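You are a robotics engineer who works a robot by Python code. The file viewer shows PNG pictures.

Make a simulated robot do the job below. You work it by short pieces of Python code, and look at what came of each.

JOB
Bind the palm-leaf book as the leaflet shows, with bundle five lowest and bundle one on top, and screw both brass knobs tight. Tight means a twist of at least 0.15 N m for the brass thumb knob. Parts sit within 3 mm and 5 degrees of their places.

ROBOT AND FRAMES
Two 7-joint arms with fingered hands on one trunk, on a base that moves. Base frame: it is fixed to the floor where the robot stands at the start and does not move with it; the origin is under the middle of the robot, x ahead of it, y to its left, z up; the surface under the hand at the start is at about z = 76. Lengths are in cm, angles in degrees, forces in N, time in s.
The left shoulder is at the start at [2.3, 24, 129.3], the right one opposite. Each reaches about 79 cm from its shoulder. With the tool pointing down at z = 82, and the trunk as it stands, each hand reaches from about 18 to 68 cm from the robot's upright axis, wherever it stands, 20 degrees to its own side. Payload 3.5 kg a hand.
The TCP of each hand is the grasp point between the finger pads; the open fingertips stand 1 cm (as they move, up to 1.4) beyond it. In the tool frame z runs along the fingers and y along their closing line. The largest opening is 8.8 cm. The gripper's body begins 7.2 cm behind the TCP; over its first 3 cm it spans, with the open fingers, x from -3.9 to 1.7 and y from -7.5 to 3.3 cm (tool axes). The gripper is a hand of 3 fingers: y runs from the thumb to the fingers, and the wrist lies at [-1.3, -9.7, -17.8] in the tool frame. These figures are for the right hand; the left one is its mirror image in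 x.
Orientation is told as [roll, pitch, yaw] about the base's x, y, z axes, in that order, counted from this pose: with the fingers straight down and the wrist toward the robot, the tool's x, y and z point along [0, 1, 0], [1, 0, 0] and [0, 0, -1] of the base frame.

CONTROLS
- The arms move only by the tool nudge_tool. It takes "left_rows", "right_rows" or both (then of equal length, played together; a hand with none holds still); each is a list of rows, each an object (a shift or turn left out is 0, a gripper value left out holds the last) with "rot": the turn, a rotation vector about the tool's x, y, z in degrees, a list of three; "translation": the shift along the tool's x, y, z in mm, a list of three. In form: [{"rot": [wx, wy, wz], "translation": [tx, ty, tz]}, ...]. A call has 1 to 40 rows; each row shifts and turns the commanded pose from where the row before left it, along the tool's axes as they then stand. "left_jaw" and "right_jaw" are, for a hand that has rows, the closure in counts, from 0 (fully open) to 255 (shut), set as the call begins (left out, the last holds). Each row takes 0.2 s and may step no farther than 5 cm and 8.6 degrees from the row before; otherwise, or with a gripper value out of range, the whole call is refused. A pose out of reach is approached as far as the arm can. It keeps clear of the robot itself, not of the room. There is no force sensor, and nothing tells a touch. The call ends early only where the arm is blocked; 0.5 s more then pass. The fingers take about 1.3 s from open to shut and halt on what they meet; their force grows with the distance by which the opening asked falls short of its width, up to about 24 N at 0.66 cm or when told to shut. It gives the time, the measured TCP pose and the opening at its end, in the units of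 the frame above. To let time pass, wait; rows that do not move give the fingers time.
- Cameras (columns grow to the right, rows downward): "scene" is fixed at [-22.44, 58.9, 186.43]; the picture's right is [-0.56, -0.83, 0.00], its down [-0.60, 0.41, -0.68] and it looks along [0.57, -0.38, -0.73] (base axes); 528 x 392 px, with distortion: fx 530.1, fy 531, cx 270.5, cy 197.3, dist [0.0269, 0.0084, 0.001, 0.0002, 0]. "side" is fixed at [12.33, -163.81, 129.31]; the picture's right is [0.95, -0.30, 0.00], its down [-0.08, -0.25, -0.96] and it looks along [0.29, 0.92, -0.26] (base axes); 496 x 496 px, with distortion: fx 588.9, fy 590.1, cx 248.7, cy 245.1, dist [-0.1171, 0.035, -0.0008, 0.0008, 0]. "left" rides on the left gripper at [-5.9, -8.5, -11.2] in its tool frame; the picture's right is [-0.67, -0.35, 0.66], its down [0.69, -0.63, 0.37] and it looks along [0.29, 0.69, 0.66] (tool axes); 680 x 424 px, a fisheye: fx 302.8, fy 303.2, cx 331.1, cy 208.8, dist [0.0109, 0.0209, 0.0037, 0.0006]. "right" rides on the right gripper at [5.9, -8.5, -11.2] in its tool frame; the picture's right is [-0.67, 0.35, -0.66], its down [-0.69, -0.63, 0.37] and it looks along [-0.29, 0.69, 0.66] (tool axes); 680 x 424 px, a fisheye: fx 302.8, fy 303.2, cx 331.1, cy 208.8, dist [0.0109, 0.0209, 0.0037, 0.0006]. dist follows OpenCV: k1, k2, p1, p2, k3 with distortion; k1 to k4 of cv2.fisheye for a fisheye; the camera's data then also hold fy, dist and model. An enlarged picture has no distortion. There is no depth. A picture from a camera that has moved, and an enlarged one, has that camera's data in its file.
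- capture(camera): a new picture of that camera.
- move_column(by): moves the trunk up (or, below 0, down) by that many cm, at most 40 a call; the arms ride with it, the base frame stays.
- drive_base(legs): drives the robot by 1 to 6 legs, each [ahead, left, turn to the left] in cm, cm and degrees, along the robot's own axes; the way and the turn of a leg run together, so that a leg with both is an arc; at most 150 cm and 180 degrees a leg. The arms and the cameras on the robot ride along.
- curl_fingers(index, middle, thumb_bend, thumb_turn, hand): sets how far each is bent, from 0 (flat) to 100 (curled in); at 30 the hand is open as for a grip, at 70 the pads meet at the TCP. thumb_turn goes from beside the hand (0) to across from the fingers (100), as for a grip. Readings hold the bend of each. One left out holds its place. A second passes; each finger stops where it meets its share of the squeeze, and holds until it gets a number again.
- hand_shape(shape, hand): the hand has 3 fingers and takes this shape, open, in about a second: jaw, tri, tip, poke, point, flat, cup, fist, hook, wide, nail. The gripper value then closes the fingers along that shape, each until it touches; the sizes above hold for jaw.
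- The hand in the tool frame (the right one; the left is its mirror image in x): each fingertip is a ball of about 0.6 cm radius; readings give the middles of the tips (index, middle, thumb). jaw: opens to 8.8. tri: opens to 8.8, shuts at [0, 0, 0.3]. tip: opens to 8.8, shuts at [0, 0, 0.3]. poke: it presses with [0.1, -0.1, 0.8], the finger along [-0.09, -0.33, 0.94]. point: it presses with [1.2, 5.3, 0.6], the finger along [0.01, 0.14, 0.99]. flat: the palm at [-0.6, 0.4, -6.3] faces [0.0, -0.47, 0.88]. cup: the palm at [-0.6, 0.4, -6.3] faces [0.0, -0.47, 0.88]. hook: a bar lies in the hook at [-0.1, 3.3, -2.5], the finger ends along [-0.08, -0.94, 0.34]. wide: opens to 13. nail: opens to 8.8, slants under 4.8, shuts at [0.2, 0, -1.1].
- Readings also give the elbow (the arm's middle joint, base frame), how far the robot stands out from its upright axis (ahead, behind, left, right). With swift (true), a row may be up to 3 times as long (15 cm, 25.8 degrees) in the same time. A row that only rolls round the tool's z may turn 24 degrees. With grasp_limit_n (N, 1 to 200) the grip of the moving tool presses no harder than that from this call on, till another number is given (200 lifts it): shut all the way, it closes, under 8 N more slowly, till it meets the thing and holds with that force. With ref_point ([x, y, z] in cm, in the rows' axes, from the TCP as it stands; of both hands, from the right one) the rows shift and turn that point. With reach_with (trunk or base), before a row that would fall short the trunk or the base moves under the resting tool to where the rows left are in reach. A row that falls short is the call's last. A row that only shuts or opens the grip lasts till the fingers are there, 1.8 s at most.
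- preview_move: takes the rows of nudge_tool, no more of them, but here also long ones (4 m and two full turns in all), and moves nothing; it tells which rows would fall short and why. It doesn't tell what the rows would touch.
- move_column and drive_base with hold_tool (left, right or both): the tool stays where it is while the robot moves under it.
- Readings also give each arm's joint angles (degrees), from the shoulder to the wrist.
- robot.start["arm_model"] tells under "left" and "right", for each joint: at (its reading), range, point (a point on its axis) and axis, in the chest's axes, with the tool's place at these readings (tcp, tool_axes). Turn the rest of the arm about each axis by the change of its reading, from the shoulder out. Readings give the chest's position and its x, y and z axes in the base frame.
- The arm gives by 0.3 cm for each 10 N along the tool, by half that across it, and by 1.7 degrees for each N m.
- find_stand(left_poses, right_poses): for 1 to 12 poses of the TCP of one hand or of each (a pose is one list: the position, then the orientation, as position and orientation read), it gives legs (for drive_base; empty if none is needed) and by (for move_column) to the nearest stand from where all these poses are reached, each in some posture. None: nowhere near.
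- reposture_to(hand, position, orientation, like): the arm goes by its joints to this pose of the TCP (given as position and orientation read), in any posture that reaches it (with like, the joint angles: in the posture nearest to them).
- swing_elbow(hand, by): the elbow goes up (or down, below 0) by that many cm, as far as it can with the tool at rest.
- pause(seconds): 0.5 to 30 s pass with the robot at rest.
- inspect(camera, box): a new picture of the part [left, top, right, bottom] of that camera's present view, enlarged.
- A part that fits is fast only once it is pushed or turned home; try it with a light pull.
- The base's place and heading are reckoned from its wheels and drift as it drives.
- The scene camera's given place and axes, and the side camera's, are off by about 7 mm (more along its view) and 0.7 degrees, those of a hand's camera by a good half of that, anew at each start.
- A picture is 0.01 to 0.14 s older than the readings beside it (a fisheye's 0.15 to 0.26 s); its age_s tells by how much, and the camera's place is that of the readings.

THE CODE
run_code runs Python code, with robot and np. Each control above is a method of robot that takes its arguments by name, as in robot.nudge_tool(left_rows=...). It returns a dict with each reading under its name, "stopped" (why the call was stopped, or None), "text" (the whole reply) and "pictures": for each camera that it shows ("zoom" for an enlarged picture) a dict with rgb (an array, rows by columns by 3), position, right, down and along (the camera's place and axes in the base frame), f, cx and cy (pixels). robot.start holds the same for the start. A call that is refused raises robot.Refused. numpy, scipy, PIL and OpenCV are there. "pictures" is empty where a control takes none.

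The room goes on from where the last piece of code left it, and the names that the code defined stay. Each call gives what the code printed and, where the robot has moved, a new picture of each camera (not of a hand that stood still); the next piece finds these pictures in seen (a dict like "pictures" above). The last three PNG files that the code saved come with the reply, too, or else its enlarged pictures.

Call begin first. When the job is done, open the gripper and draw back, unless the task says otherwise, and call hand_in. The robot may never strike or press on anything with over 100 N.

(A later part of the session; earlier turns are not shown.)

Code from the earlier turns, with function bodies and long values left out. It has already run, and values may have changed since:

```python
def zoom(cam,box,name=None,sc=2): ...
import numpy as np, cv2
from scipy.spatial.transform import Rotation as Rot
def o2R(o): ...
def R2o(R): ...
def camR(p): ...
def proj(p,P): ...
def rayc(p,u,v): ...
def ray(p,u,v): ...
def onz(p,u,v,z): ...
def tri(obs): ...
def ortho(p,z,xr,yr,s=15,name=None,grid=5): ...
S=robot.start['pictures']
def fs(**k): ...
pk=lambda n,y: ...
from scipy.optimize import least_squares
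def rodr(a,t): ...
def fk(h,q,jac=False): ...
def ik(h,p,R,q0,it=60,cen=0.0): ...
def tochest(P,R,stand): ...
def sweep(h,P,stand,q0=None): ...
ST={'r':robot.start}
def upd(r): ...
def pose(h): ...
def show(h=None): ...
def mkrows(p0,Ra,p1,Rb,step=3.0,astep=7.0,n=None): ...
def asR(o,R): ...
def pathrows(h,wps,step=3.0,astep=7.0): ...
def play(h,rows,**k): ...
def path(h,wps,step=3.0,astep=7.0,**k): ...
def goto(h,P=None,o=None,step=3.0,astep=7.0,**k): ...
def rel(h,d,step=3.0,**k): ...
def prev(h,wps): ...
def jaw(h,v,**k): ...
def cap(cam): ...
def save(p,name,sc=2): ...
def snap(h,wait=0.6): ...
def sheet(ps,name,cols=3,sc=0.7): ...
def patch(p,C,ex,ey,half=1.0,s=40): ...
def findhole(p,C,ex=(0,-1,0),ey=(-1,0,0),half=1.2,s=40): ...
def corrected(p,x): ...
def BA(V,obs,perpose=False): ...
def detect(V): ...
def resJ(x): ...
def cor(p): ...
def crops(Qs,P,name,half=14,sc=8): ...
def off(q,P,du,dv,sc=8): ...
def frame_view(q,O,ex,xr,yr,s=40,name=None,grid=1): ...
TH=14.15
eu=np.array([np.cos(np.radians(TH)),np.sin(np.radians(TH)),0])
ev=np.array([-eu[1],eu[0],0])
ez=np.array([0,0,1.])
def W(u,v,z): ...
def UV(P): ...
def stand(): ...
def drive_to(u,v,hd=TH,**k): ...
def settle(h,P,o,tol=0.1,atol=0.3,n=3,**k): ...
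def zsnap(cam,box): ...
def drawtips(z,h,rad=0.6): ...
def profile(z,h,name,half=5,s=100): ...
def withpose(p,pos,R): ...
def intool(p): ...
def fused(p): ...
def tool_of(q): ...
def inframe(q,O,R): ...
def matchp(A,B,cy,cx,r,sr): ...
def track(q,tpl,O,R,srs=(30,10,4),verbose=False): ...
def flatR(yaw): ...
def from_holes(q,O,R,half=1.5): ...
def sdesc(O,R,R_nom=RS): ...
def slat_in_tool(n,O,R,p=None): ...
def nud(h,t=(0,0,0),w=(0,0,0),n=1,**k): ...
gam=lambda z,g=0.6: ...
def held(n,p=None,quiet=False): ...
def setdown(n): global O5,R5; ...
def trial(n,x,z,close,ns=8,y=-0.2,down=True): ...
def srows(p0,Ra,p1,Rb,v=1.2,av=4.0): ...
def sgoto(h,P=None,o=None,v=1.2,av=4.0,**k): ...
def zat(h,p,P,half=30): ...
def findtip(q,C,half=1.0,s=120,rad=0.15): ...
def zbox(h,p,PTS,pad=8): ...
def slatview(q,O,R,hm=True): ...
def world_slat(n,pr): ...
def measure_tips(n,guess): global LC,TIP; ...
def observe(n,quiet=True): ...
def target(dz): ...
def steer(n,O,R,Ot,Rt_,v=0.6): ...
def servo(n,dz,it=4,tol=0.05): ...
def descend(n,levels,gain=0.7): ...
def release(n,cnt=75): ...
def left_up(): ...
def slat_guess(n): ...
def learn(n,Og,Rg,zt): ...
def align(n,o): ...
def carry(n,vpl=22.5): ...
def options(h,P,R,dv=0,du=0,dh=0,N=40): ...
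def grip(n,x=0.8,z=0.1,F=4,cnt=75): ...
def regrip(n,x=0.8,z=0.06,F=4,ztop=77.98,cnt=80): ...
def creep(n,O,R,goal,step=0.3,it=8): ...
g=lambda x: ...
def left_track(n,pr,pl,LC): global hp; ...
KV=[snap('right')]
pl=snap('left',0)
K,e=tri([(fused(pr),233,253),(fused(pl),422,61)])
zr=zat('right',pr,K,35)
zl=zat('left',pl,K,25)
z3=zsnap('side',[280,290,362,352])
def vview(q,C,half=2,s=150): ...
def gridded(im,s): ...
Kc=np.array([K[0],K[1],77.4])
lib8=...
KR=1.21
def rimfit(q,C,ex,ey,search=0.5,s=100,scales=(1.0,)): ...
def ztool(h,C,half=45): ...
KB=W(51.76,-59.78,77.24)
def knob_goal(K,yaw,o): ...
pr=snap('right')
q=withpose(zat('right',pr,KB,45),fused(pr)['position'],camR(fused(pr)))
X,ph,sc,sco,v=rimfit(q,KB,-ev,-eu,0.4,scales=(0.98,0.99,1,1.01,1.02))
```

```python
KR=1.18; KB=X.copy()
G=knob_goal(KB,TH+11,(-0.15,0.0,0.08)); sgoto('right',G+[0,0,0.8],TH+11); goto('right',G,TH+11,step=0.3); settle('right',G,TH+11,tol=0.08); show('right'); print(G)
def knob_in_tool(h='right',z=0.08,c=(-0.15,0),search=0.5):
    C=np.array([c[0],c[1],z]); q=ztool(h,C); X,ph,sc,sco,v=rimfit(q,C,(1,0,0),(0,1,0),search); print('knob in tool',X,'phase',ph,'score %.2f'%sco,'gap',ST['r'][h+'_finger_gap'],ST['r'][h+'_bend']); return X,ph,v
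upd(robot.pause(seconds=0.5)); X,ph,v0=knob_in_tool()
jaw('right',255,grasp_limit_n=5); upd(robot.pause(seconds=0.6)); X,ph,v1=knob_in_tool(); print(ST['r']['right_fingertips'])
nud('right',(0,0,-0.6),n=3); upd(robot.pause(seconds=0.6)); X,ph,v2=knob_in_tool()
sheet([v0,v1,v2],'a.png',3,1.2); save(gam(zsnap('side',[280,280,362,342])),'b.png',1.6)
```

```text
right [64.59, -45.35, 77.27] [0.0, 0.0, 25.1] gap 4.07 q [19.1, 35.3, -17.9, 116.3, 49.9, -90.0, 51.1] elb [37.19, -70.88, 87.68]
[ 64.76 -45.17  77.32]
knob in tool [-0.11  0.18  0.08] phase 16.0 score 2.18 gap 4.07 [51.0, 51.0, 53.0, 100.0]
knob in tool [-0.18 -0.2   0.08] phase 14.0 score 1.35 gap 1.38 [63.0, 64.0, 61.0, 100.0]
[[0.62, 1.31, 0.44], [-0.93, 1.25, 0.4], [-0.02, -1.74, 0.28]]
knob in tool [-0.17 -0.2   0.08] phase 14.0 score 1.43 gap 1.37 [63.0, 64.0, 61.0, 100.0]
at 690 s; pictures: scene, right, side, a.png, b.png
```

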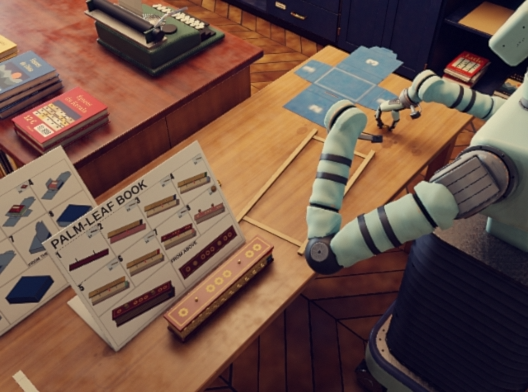

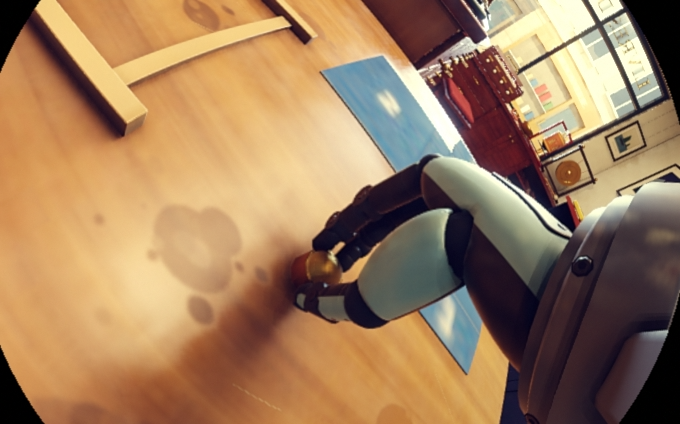

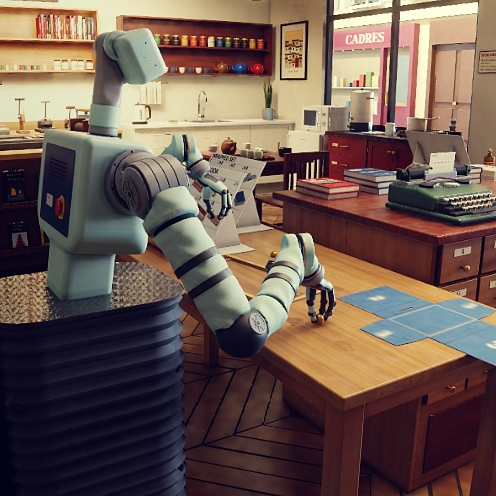

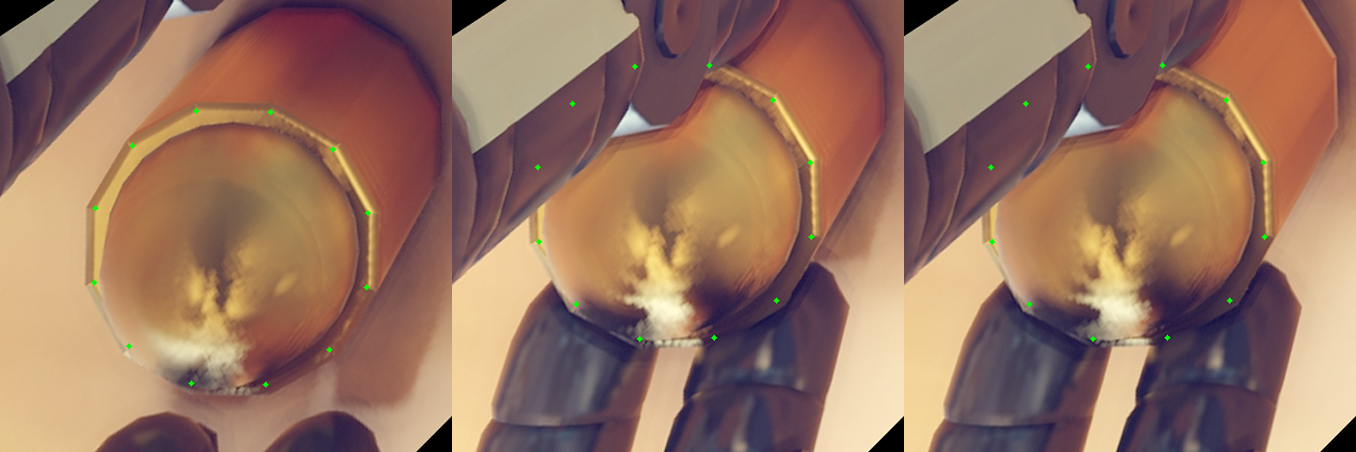

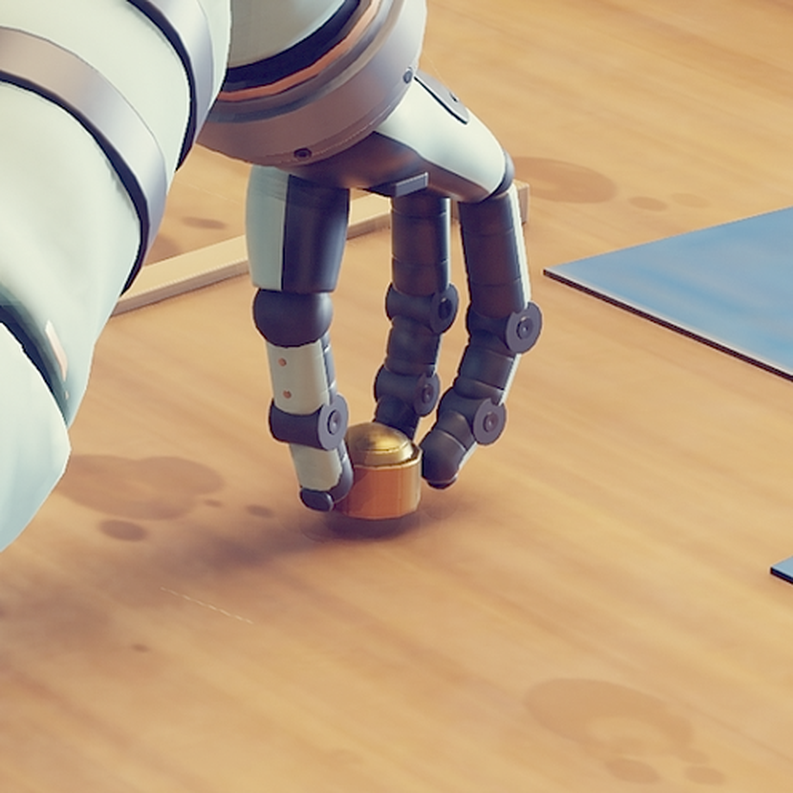

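```python
P,R=pose('right'); sgoto('right',[P[0],P[1],81],v=0.8)
s=stand(); sgoto('right',W(s[0]+45,s[1]-17,87),TH+11)
drive_to(4.5,25)
goto('left',W(45,33,90),TH-55)
upd(robot.pause(seconds=0.5)); X,ph,v=knob_in_tool(); show()
pr=snap('right',0); pl=snap('left',0); sheet([pr,pl],'a.png',1,1.5)
```

```text
stand [ 4.78 24.1  14.7 ]
knob in tool [-0.33 -0.13  0.08] phase 14.0 score 2.21 gap 1.48 [63.0, 64.0, 61.0, 100.0]
left [35.64, 42.83, 90.11] [-0.1, -0.1, -40.5] gap 0.84 q [38.7, 34.3, -24.5, 130.5, 88.1, -111.6, 45.1] elb [12.35, 67.23, 91.72]
right [46.42, 19.68, 86.92] [-0.1, 0.0, 25.7] gap 1.48 q [29.1, 33.4, -19.2, 130.4, 66.0, -120.7, 74.8] elb [27.32, -7.48, 89.06]
at 700 s; pictures: scene, right, left, side, a.png
```

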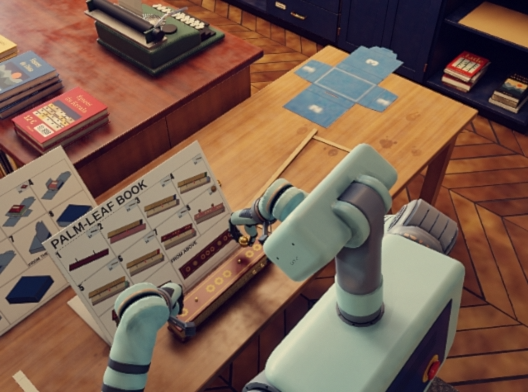

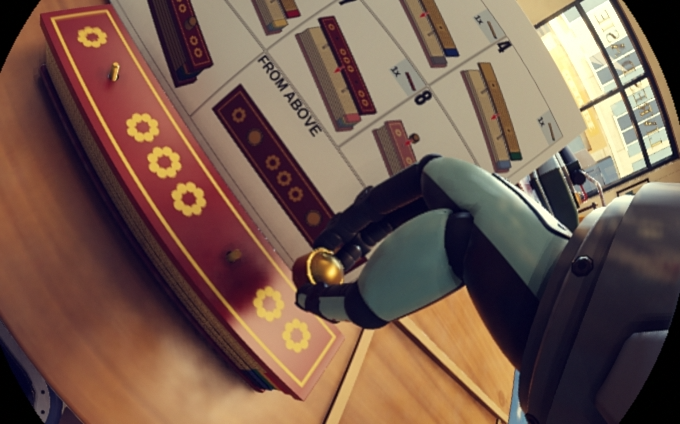

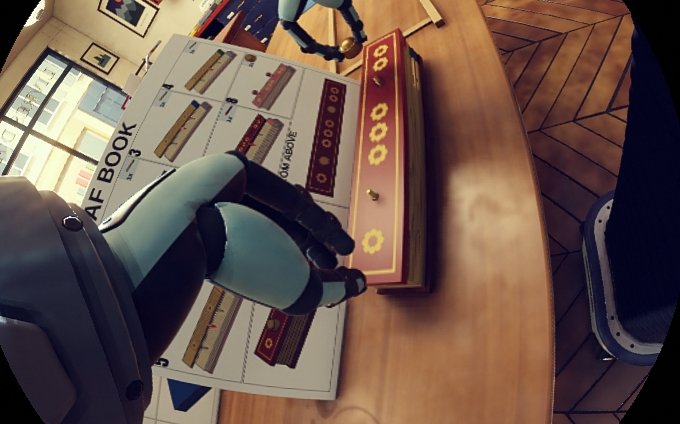

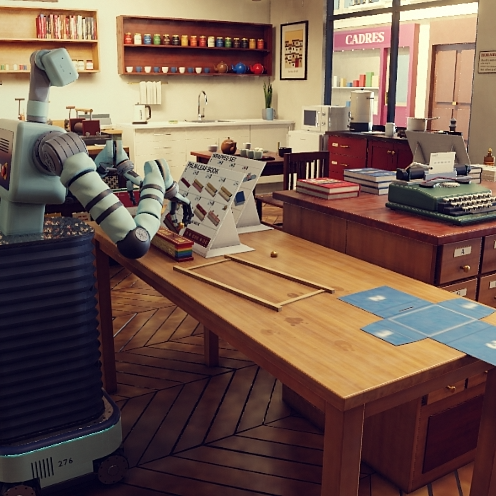

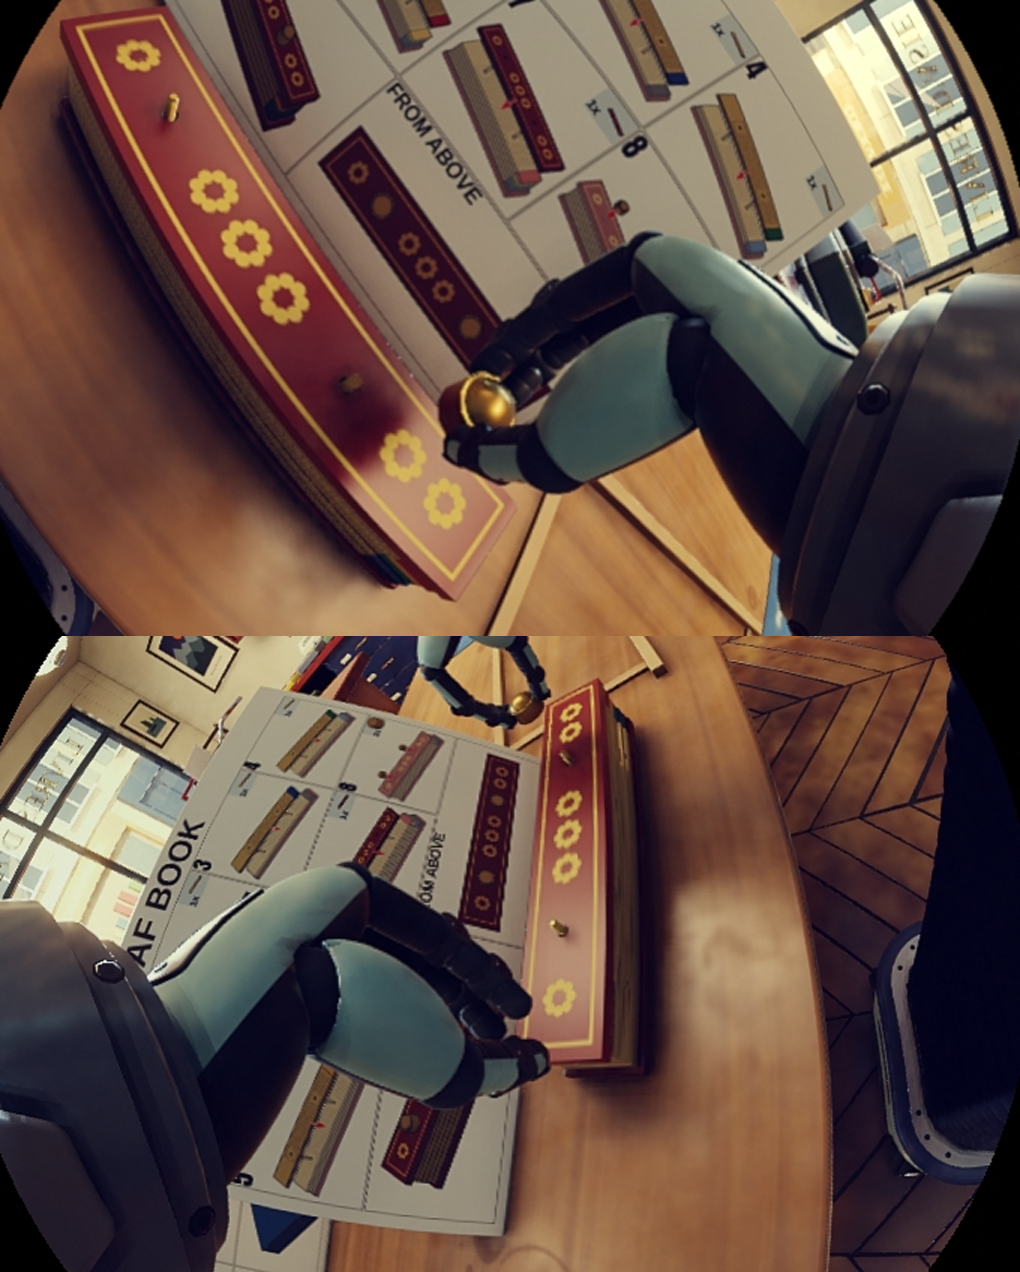

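```python
goto('left',W(44,27,86.5),TH-55)
Y0=TH+110; R=o2R([0,0,Y0]); T2=W(48.05,10.6,83.25)
sgoto('right',T2-R@np.array([2.2,-0.8,2.9]),Y0); show()
pr=snap('right'); pl=snap('left',0); qr,ql=fused(pr),fused(pl)
zl=zat('left',pl,T2+[0,0,1.2],50); zr=zat('right',pr,T2,60)
sheet([gam(zl,0.7),gam(zr,0.7)],'a.png',2,1)
```

```text
left [36.14, 37.55, 86.49] [-0.1, 0.1, -41.0] gap 0.84 q [37.5, 25.4, -33.1, 127.0, 75.4, -109.8, 44.7] elb [13.02, 62.76, 88.82]
right [45.25, 23.97, 86.23] [0.1, 0.3, 123.9] gap 1.49 q [46.7, 36.4, -24.6, 98.6, 124.9, -118.1, -18.8] elb [34.44, -4.93, 94.66]
at 711 s; pictures: scene, right, left, side, a.png
```

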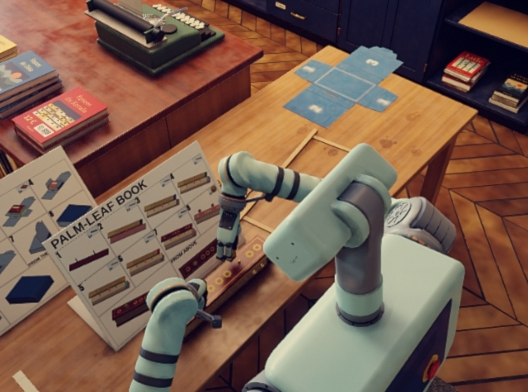

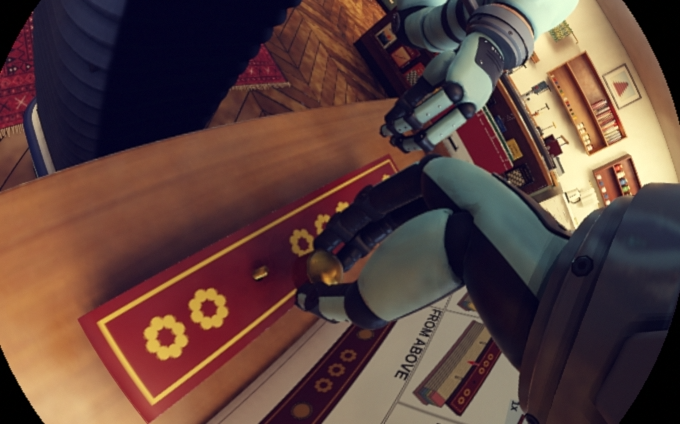

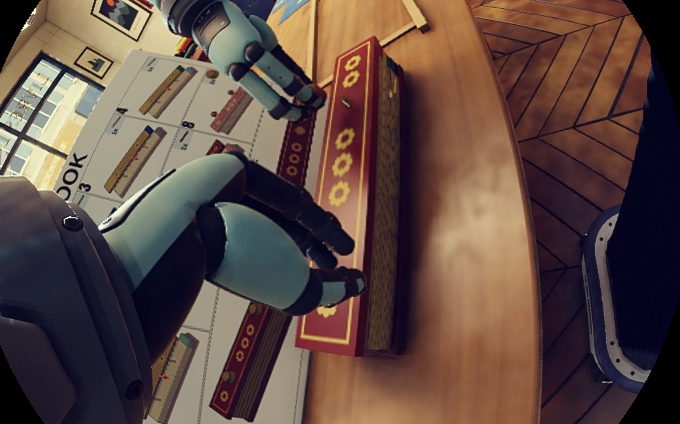

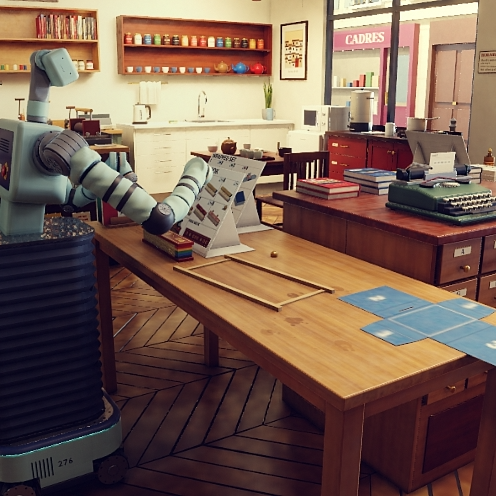

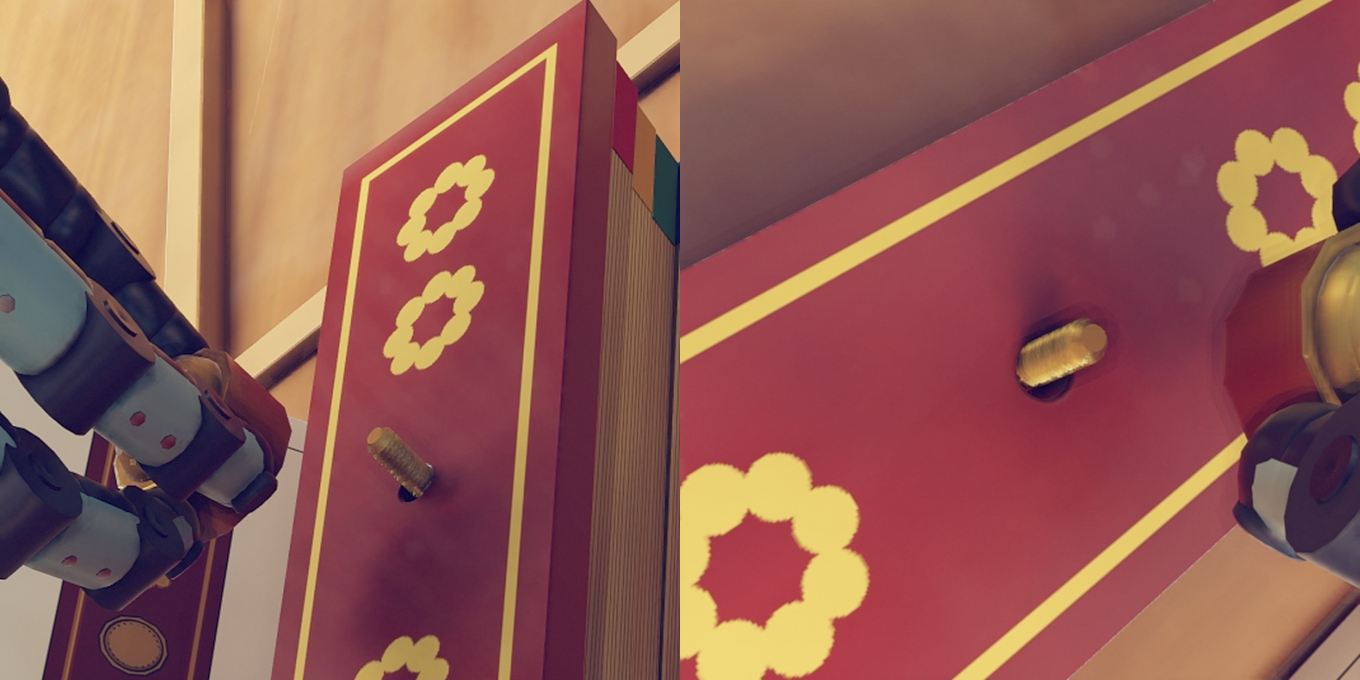

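```python
Y0=TH+20; R=o2R([0,0,Y0])
sgoto('right',T2-R@np.array([0.8,-1.8,2.9]),Y0); show('right')
pr=snap('right'); pl=snap('left',0); qr,ql=fused(pr),fused(pl)
Pt,Rt=tool_of(qr); Kw=Pt+Rt@np.array([-0.3,-0.15,0.08])
zl=withpose(zat('left',pl,(T2+Kw)/2,45),ql['position'],camR(ql)); zr=withpose(zat('right',pr,(T2+Kw)/2,65),qr['position'],camR(qr))
vs=[];ob=[];ok=[]
for z in (zl,zr):
    P,v,s1=findtip(z,T2,0.7); vs.append(cv2.resize(v,(340,340))); ob.append((z,*proj(z,P)[0])); print('tip',UV(P),s1)
    X,ph,sc,sco,v=rimfit(z,Kw,-ev,-eu,0.5); vs.append(cv2.resize(v,(340,340))); ok.append((z,*proj(z,X)[0])); print('rim',UV(X),ph,sco)
Tm,e=tri(ob); Km,e2=tri(ok); print(UV(Tm),e,UV(Km),e2,'knob in tool',Rt.T@(Km-Pt))
sheet([gam(zl,0.7),gam(zr,0.7)],'a.png',2,1); sheet(vs,'b.png',4,1)
```

```text
right [46.1, 22.47, 86.26] [0.3, 0.1, 34.3] gap 1.44 q [31.1, 32.8, -22.5, 127.5, 65.6, -114.0, 66.4] elb [27.95, -6.37, 89.37]
tip [48.11 11.12 83.25] 1.174478235948173
rim [49.9  10.32 86.08] 22.0 1.8782784938812256
tip [48.49 10.72 83.25] 1.738832716699111
rim [50.05 10.11 86.08] 24.0 1.923243522644043
[48.55 10.64 82.94] [0.11276250888977955, 0.11276250888979963] [50.11 10.07 85.96] [0.03297578656439613, 0.03297578656440165] knob in tool [-0.37 -0.2   0.2 ]
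at 719 s; pictures: scene, right, side, a.png, b.png
```

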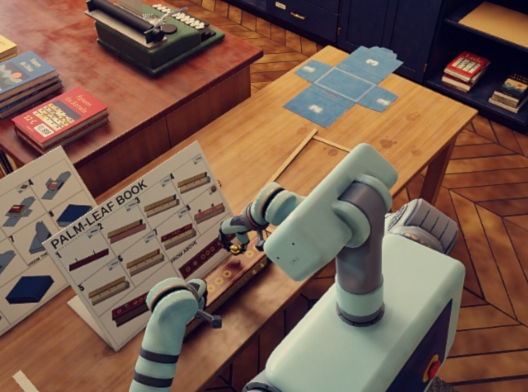

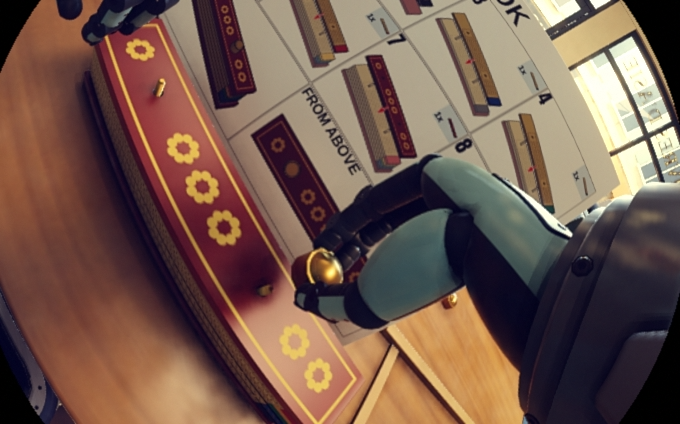

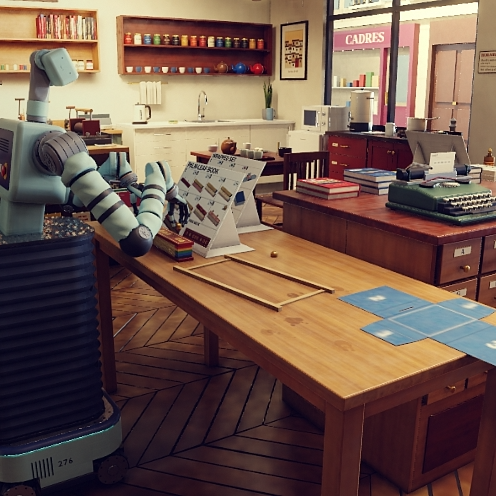

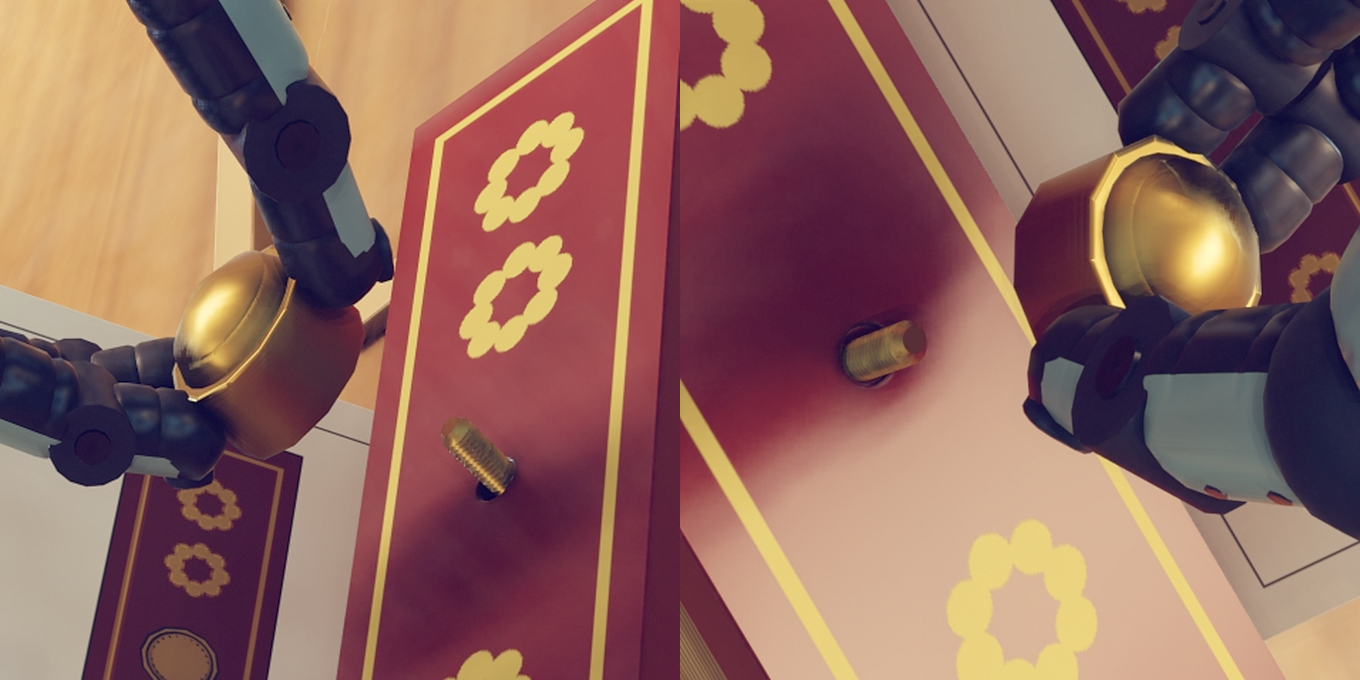

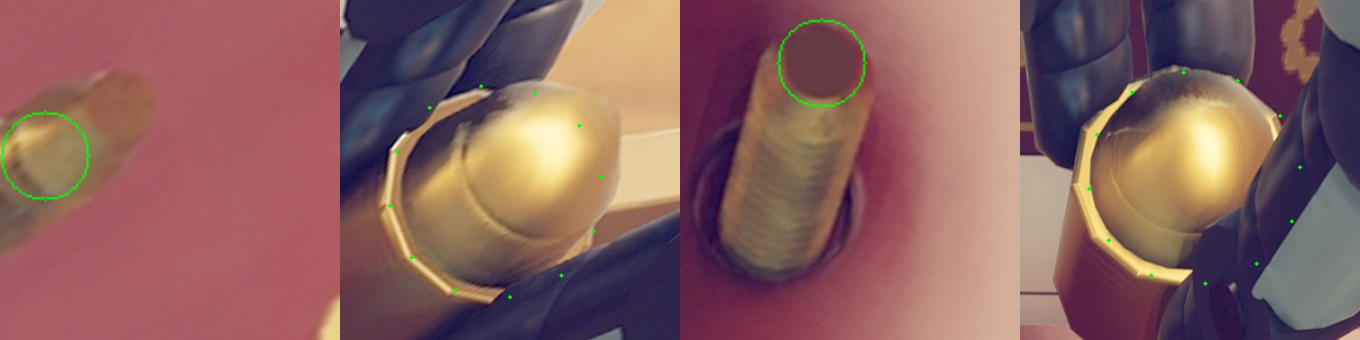

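```python
def wire(q,C,Rk,ph,r=1.235,H=1.25,sc=1,img=None):
    im=gam(q,0.6) if img is None else img; im=cv2.resize(im,None,fx=sc,fy=sc)
    t=np.radians(ph+30*np.arange(12)); T=np.stack([r*np.cos(t),r*np.sin(t),0*t],1)
    for dz,col in ((0,(0,255,0)),(-H,(0,255,255))):
        uv=(proj(q,C+(T+[0,0,dz])@Rk.T)+0.5)*sc-0.5
        for k,(u,v) in enumerate(uv): cv2.circle(im,(int(round(u)),int(round(v))),2,col,-1)
    return im
zl2=withpose(zat('left',pl,Km-[0,0,0.5],24),ql['position']+0.15*eu-0.08*ev,camR(ql)); zr2=withpose(zat('right',pr,Km-[0,0,0.5],40),qr['position'],camR(qr))
Kc=W(50.15,10.09,85.97); Rk=flatR(TH)
sheet([wire(z,Kc,Rk,-90-23) for z in (zl2,zr2)],'a.png',2,1)
```

```text
at 719 s; pictures: a.png
```

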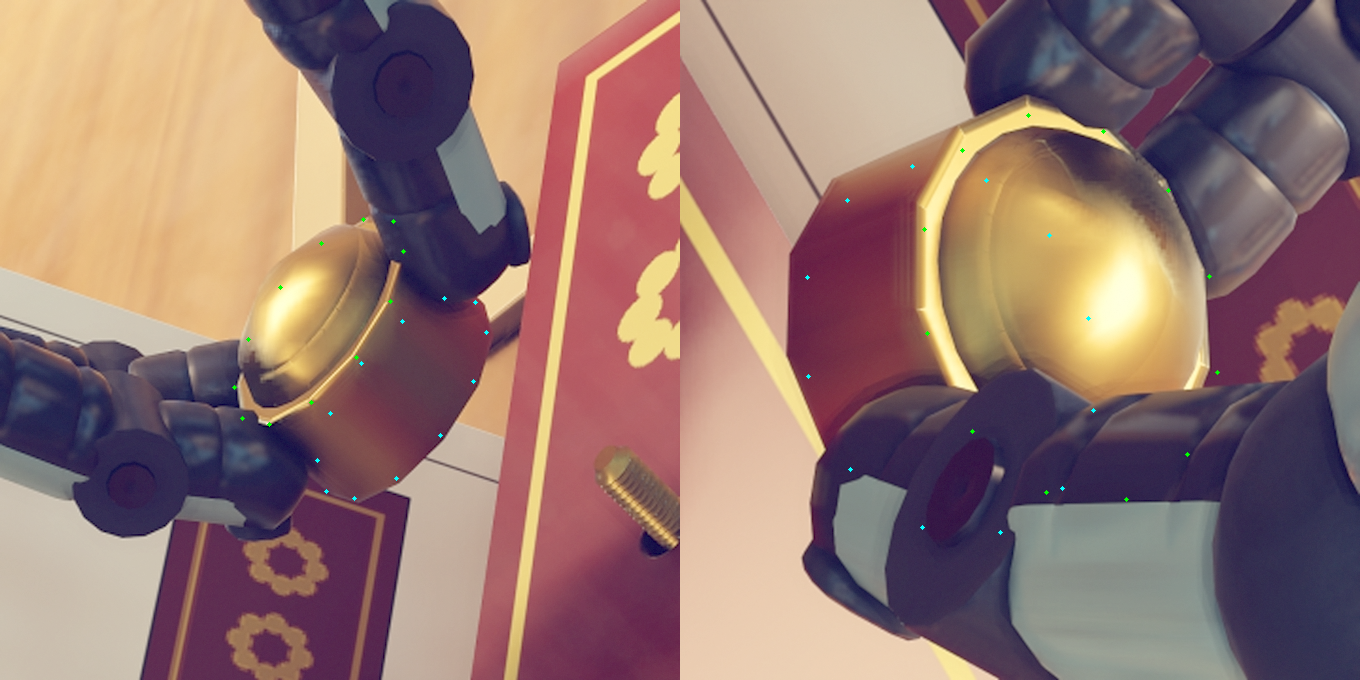

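```python
def knobfit(data,C,ph,H=1.25,r=1.235,fitH=False):
    t=np.radians(ph+30*np.arange(12)); B=np.stack([np.cos(t),np.sin(t),0*t],1); items=[]
    for q,top,uv,uvm in data:
        M=proj(q,C+(B*r+[0,0,0 if top else -H])@flatR(TH).T); items.append((q,top,int(np.argmin(np.linalg.norm(M-uvm,axis=1))),np.array(uv)))
    def f(x):
        Rk=Rot.from_rotvec(np.radians(x[3:6])).as_matrix()@flatR(TH)
        return np.r_[np.concatenate([proj(q,C+x[:3]+Rk@(B[k]*(r+x[7])+[0,0,0 if top else -H-x[6]]))[0]-uv for q,top,k,uv in items]),x[6]*(10 if fitH else 300),x[7]*(30 if fitH else 300)]
    s=least_squares(f,np.zeros(8),loss='soft_l1',f_scale=2); x=s.x
    return C+x[:3],Rot.from_rotvec(np.radians(x[3:6])).as_matrix()@flatR(TH),H+x[6],r+x[7],s.fun
D=[(zr2,1,(a-680,b),(c-680,d)) for a,b,c,d in ((1028,97,1028,115),(960,127,962,150),(917,205,924,229),(917,310,927,333),(1210,360,1217,372))]
D+=[(zr2,0,(a-680,b),(c-680,d)) for a,b,c,d in ((833,179,847,200),(790,256,807,277),(787,358,808,376))]
D+=[(zl2,1,(a,b),(c,d)) for a,b,c,d in ((266,424,269,424),(314,401,311,402),(361,354,356,357),(242,408,242,418))]
D+=[(zl2,0,(a,b),(c,d)) for a,b,c,d in ((356,499,354,498),(400,480,396,478),(444,437,440,435),(478,383,473,381),(490,331,486,332))]
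C,Rk2,H,r_,res=knobfit(D,Kc,-113,fitH=True); print(UV(C),H,r_,res); print('axis uv',UV(Rk2[:,2]),'axis in tool',Rt.T@Rk2[:,2],'rim in tool',Rt.T@(C-Pt),'mouth',Rt.T@(C-H*Rk2[:,2]-Pt))
sheet([wire(z,C,Rk2,-113,r_,H) for z in (zl2,zr2)],'a.png',2,1)
```

```text
[50.03 10.24 86.12] 1.325599385019866 1.2393330232492634 [ -3.95  -0.04  -3.18   0.71  -0.65   0.01  -0.01  -0.1   -0.71   4.4   -1.85   5.07  -0.74   2.71   0.36   0.69  -2.98  -2.83 -10.01  -1.27 -12.52   0.44
  -5.45   6.06  -0.91   0.74  -3.71   0.34  -3.63   0.46  -3.48  -0.08  -1.37   1.67   0.76   0.13]
axis uv [ 0.02 -0.    1.  ] axis in tool [-0.    0.01 -1.  ] rim in tool [-0.19 -0.22  0.04] mouth [-0.18 -0.24  1.37]
at 719 s; pictures: a.png
```

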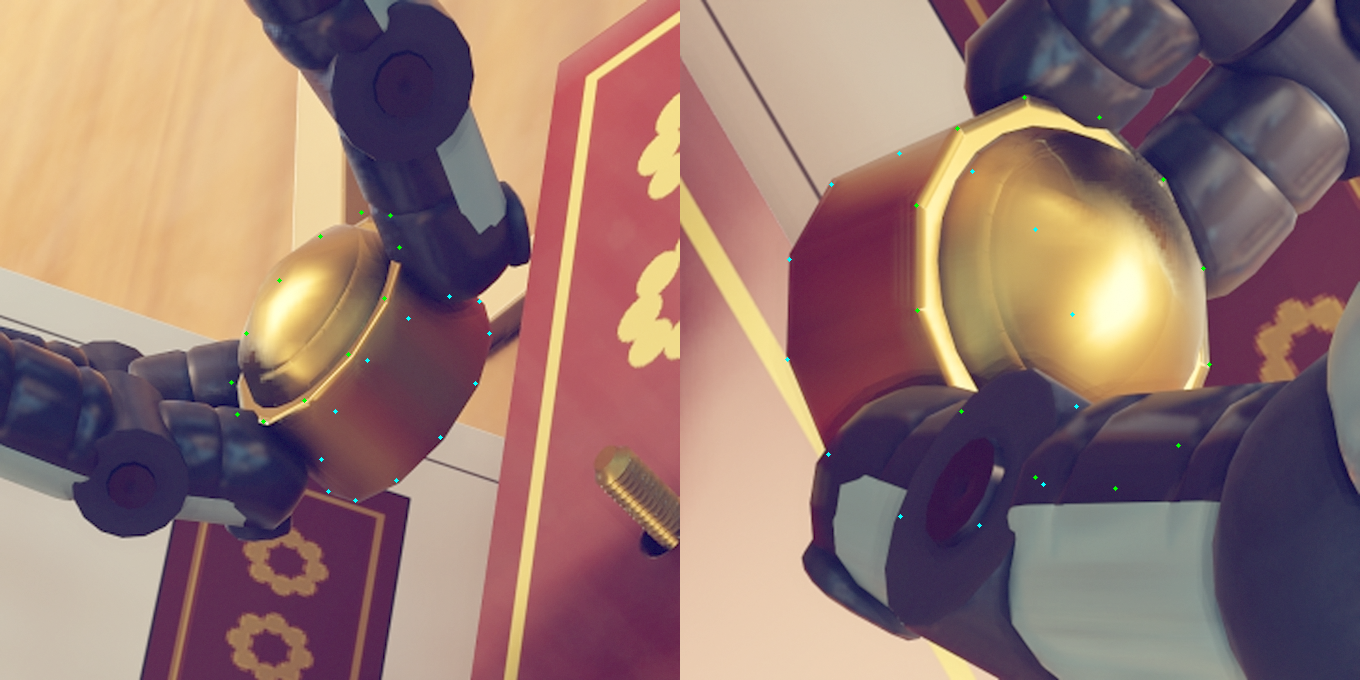

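```python
TK=W(48.47,10.73,83.25); MO=np.array([-0.2,-0.2,1.35]); LC=(ql['position']+0.14*eu-0.07*ev,camR(ql))
def toolpose(h='right',wait=0.5):
    p=snap(h,wait); return (*tool_of(fused(p)),p)
def mouth_to(T,dz,yaw,h='right',tol=0.06,it=4,v=0.5):
    for i in range(it+1):
        Pt,Rt,p=toolpose(h); e=Pt+Rt@MO-T-[0,0,dz]; R1=o2R([0,0,yaw]); ea=np.degrees(Rot.from_matrix(R1@Rt.T).as_rotvec())
        if (np.linalg.norm(e[:2])<tol and abs(e[2])<0.08 and np.abs(ea).max()<0.8) or i==it: break
        play(h,srows(Pt,Rt,T+[0,0,dz]-R1@MO,R1,v,3))
    print('mouth-tip',UV(Pt+Rt@MO)-UV(T),'yaw %.1f'%(R2o(Rt)[2]-TH)); return Pt,Rt,p
def look(Pt,Rt,p,T,name='a.png',ph=None):
    pl=snap('left',0); Kw=Pt+Rt@(MO-[0,0,1.32]); q=fused(p)
    zl=withpose(zat('left',pl,T+[0,0,0.5],28),*LC); zr=withpose(zat('right',p,Kw-[0,0,0.7],48),q['position'],camR(q))
    X,ph,sc,sco,v=rimfit(zr,Kw,-ev,-eu,0.35); Xl,phl,_,scl,_=rimfit(zl,Kw,-ev,-eu,0.4)
    print('rim R',UV(X)-UV(T),ph,'%.1f'%sco,'| L',UV(Xl)-UV(T),phl,'%.1f'%scl,'| gap',ST['r']['right_finger_gap'],ST['r']['right_bend'])
    ims=[]
    for z in (zl,zr):
        im=wire(z,np.array([T[0],T[1],Kw[2]]),flatR(TH),-90-ph,1.24,1.32); uv=proj(z,[T,T-[0,0,1.1]]); 
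        for u,v in uv: cv2.drawMarker(im,(int(u),int(v)),(255,0,255),cv2.MARKER_CROSS,10,1)
        ims.append(im)
    if name: sheet(ims,name,2,1)
    return ims
mouth_to(TK,1.2,Y0,it=1,v=0.8); Pt,Rt,p=mouth_to(TK,0.3,Y0); look(Pt,Rt,p,TK);
```

```text
mouth-tip [-0.1  -0.1   1.07] yaw 20.1
mouth-tip [0.   0.07 0.24] yaw 20.2
rim R [0.01 0.14 1.56] 26.0 2.0 | L [-0.23  0.34  1.56] 0.0 1.9 | gap 1.41 [63.0, 65.0, 61.0, 100.0]
at 727 s; pictures: scene, right, side, a.png
```

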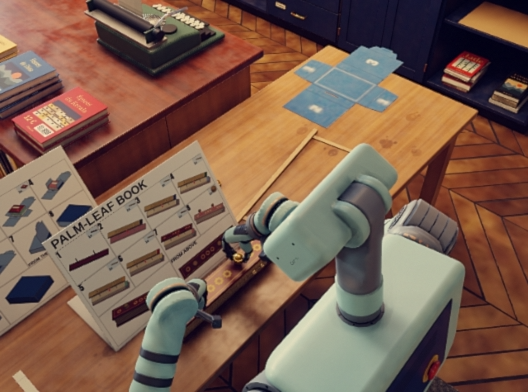

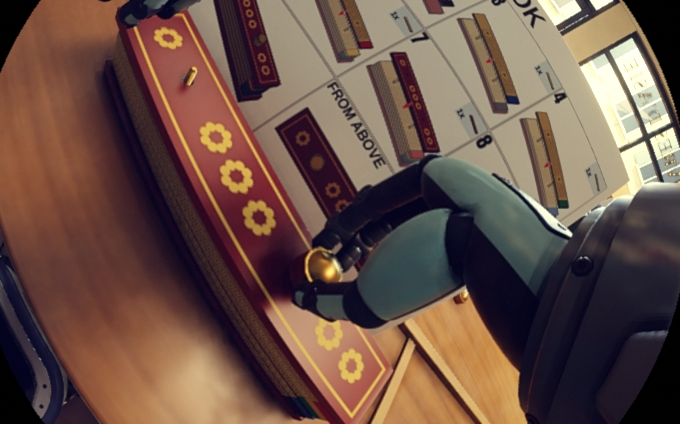

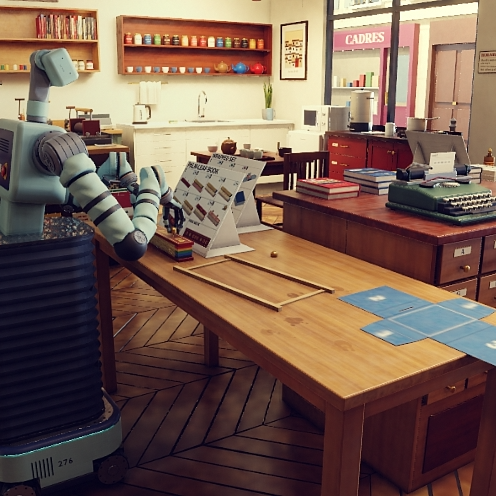

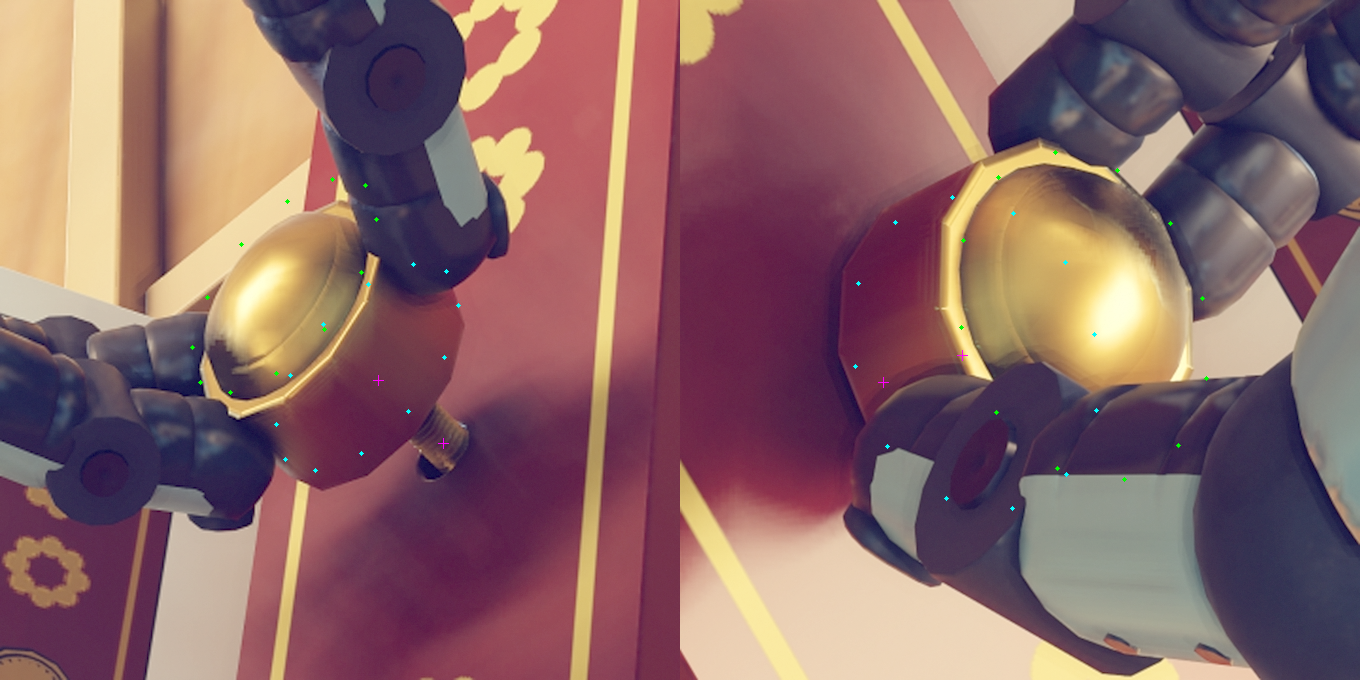

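```python
rel('right',0.08*eu-0.15*ev); Pt,Rt,p=toolpose(); print(UV(Pt+Rt@MO)-UV(TK)); look(Pt,Rt,p,TK);
```

```text
[ 0.05 -0.12  0.27]
rim R [ 0.07 -0.14  1.59] 26.0 1.9 | L [-0.05  0.24  1.59] 24.0 2.1 | gap 1.41 [63.0, 64.0, 61.0, 100.0]
at 728 s; pictures: scene, side, a.png
```

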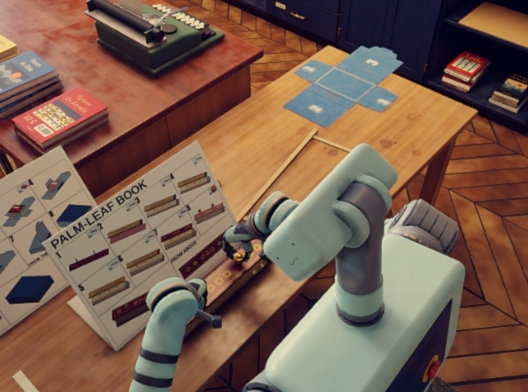

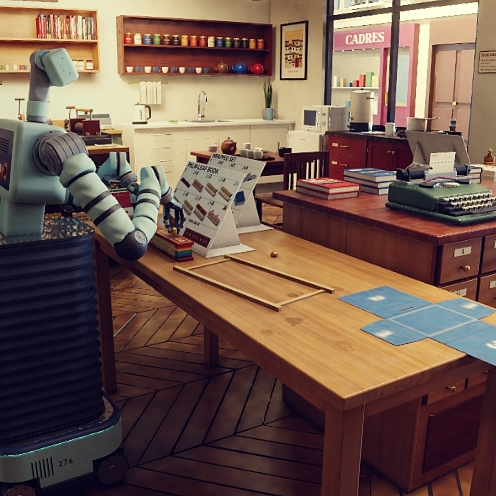

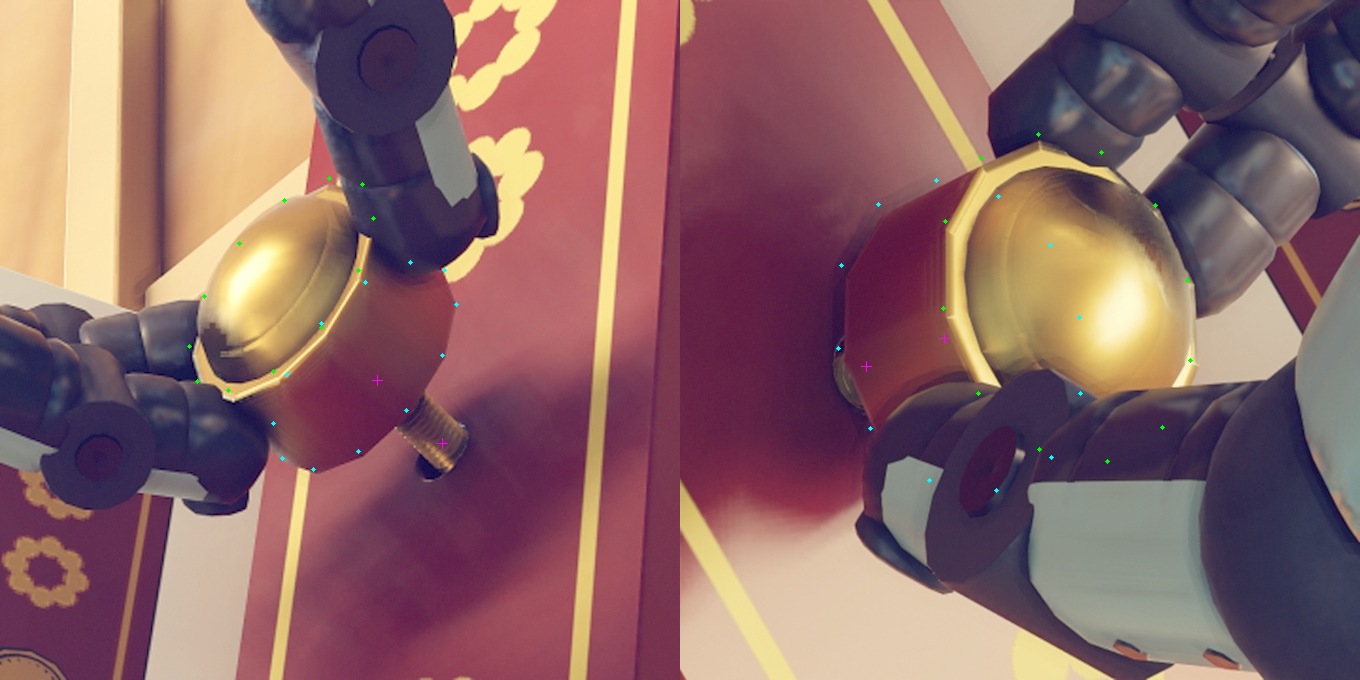

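```python
out=[]
for dz in (0.05,-0.15,-0.35):
    Pt,Rt,p=mouth_to(TK+0.03*eu-0.05*ev,dz,Y0,it=1); out+=look(Pt,Rt,p,TK,None); X,ph,v=knob_in_tool(z=0.04)
sheet(out,'a.png',2,0.8)
```

```text
mouth-tip [-0.06  0.07  0.03] yaw 19.7
rim R [-0.01 -0.01  1.35] 22.0 1.9 | L [-0.07  0.24  1.35] 24.0 2.2 | gap 1.41 [63.0, 64.0, 61.0, 100.0]
knob in tool [-0.23 -0.2   0.04] phase 14.0 score 1.93 gap 1.41 [63.0, 64.0, 61.0, 100.0]
mouth-tip [-0.07 -0.03 -0.2 ] yaw 19.8
rim R [-0.04 -0.11  1.12] 24.0 1.9 | L [0.03 0.12 1.12] 24.0 2.1 | gap 1.41 [63.0, 64.0, 61.0, 100.0]
knob in tool [-0.23 -0.2   0.04] phase 14.0 score 1.90 gap 1.41 [63.0, 64.0, 61.0, 100.0]
mouth-tip [-0.01 -0.05 -0.19] yaw 20.4
rim R [-0.01  0.02  1.13] 26.0 2.0 | L [0.01 0.14 1.13] 26.0 2.0 | gap 1.41 [63.0, 64.0, 61.0, 100.0]
knob in tool [-0.16 -0.19  0.04] phase 14.0 score 2.03 gap 1.41 [63.0, 64.0, 61.0, 100.0]
at 733 s; pictures: scene, right, side, a.png
```

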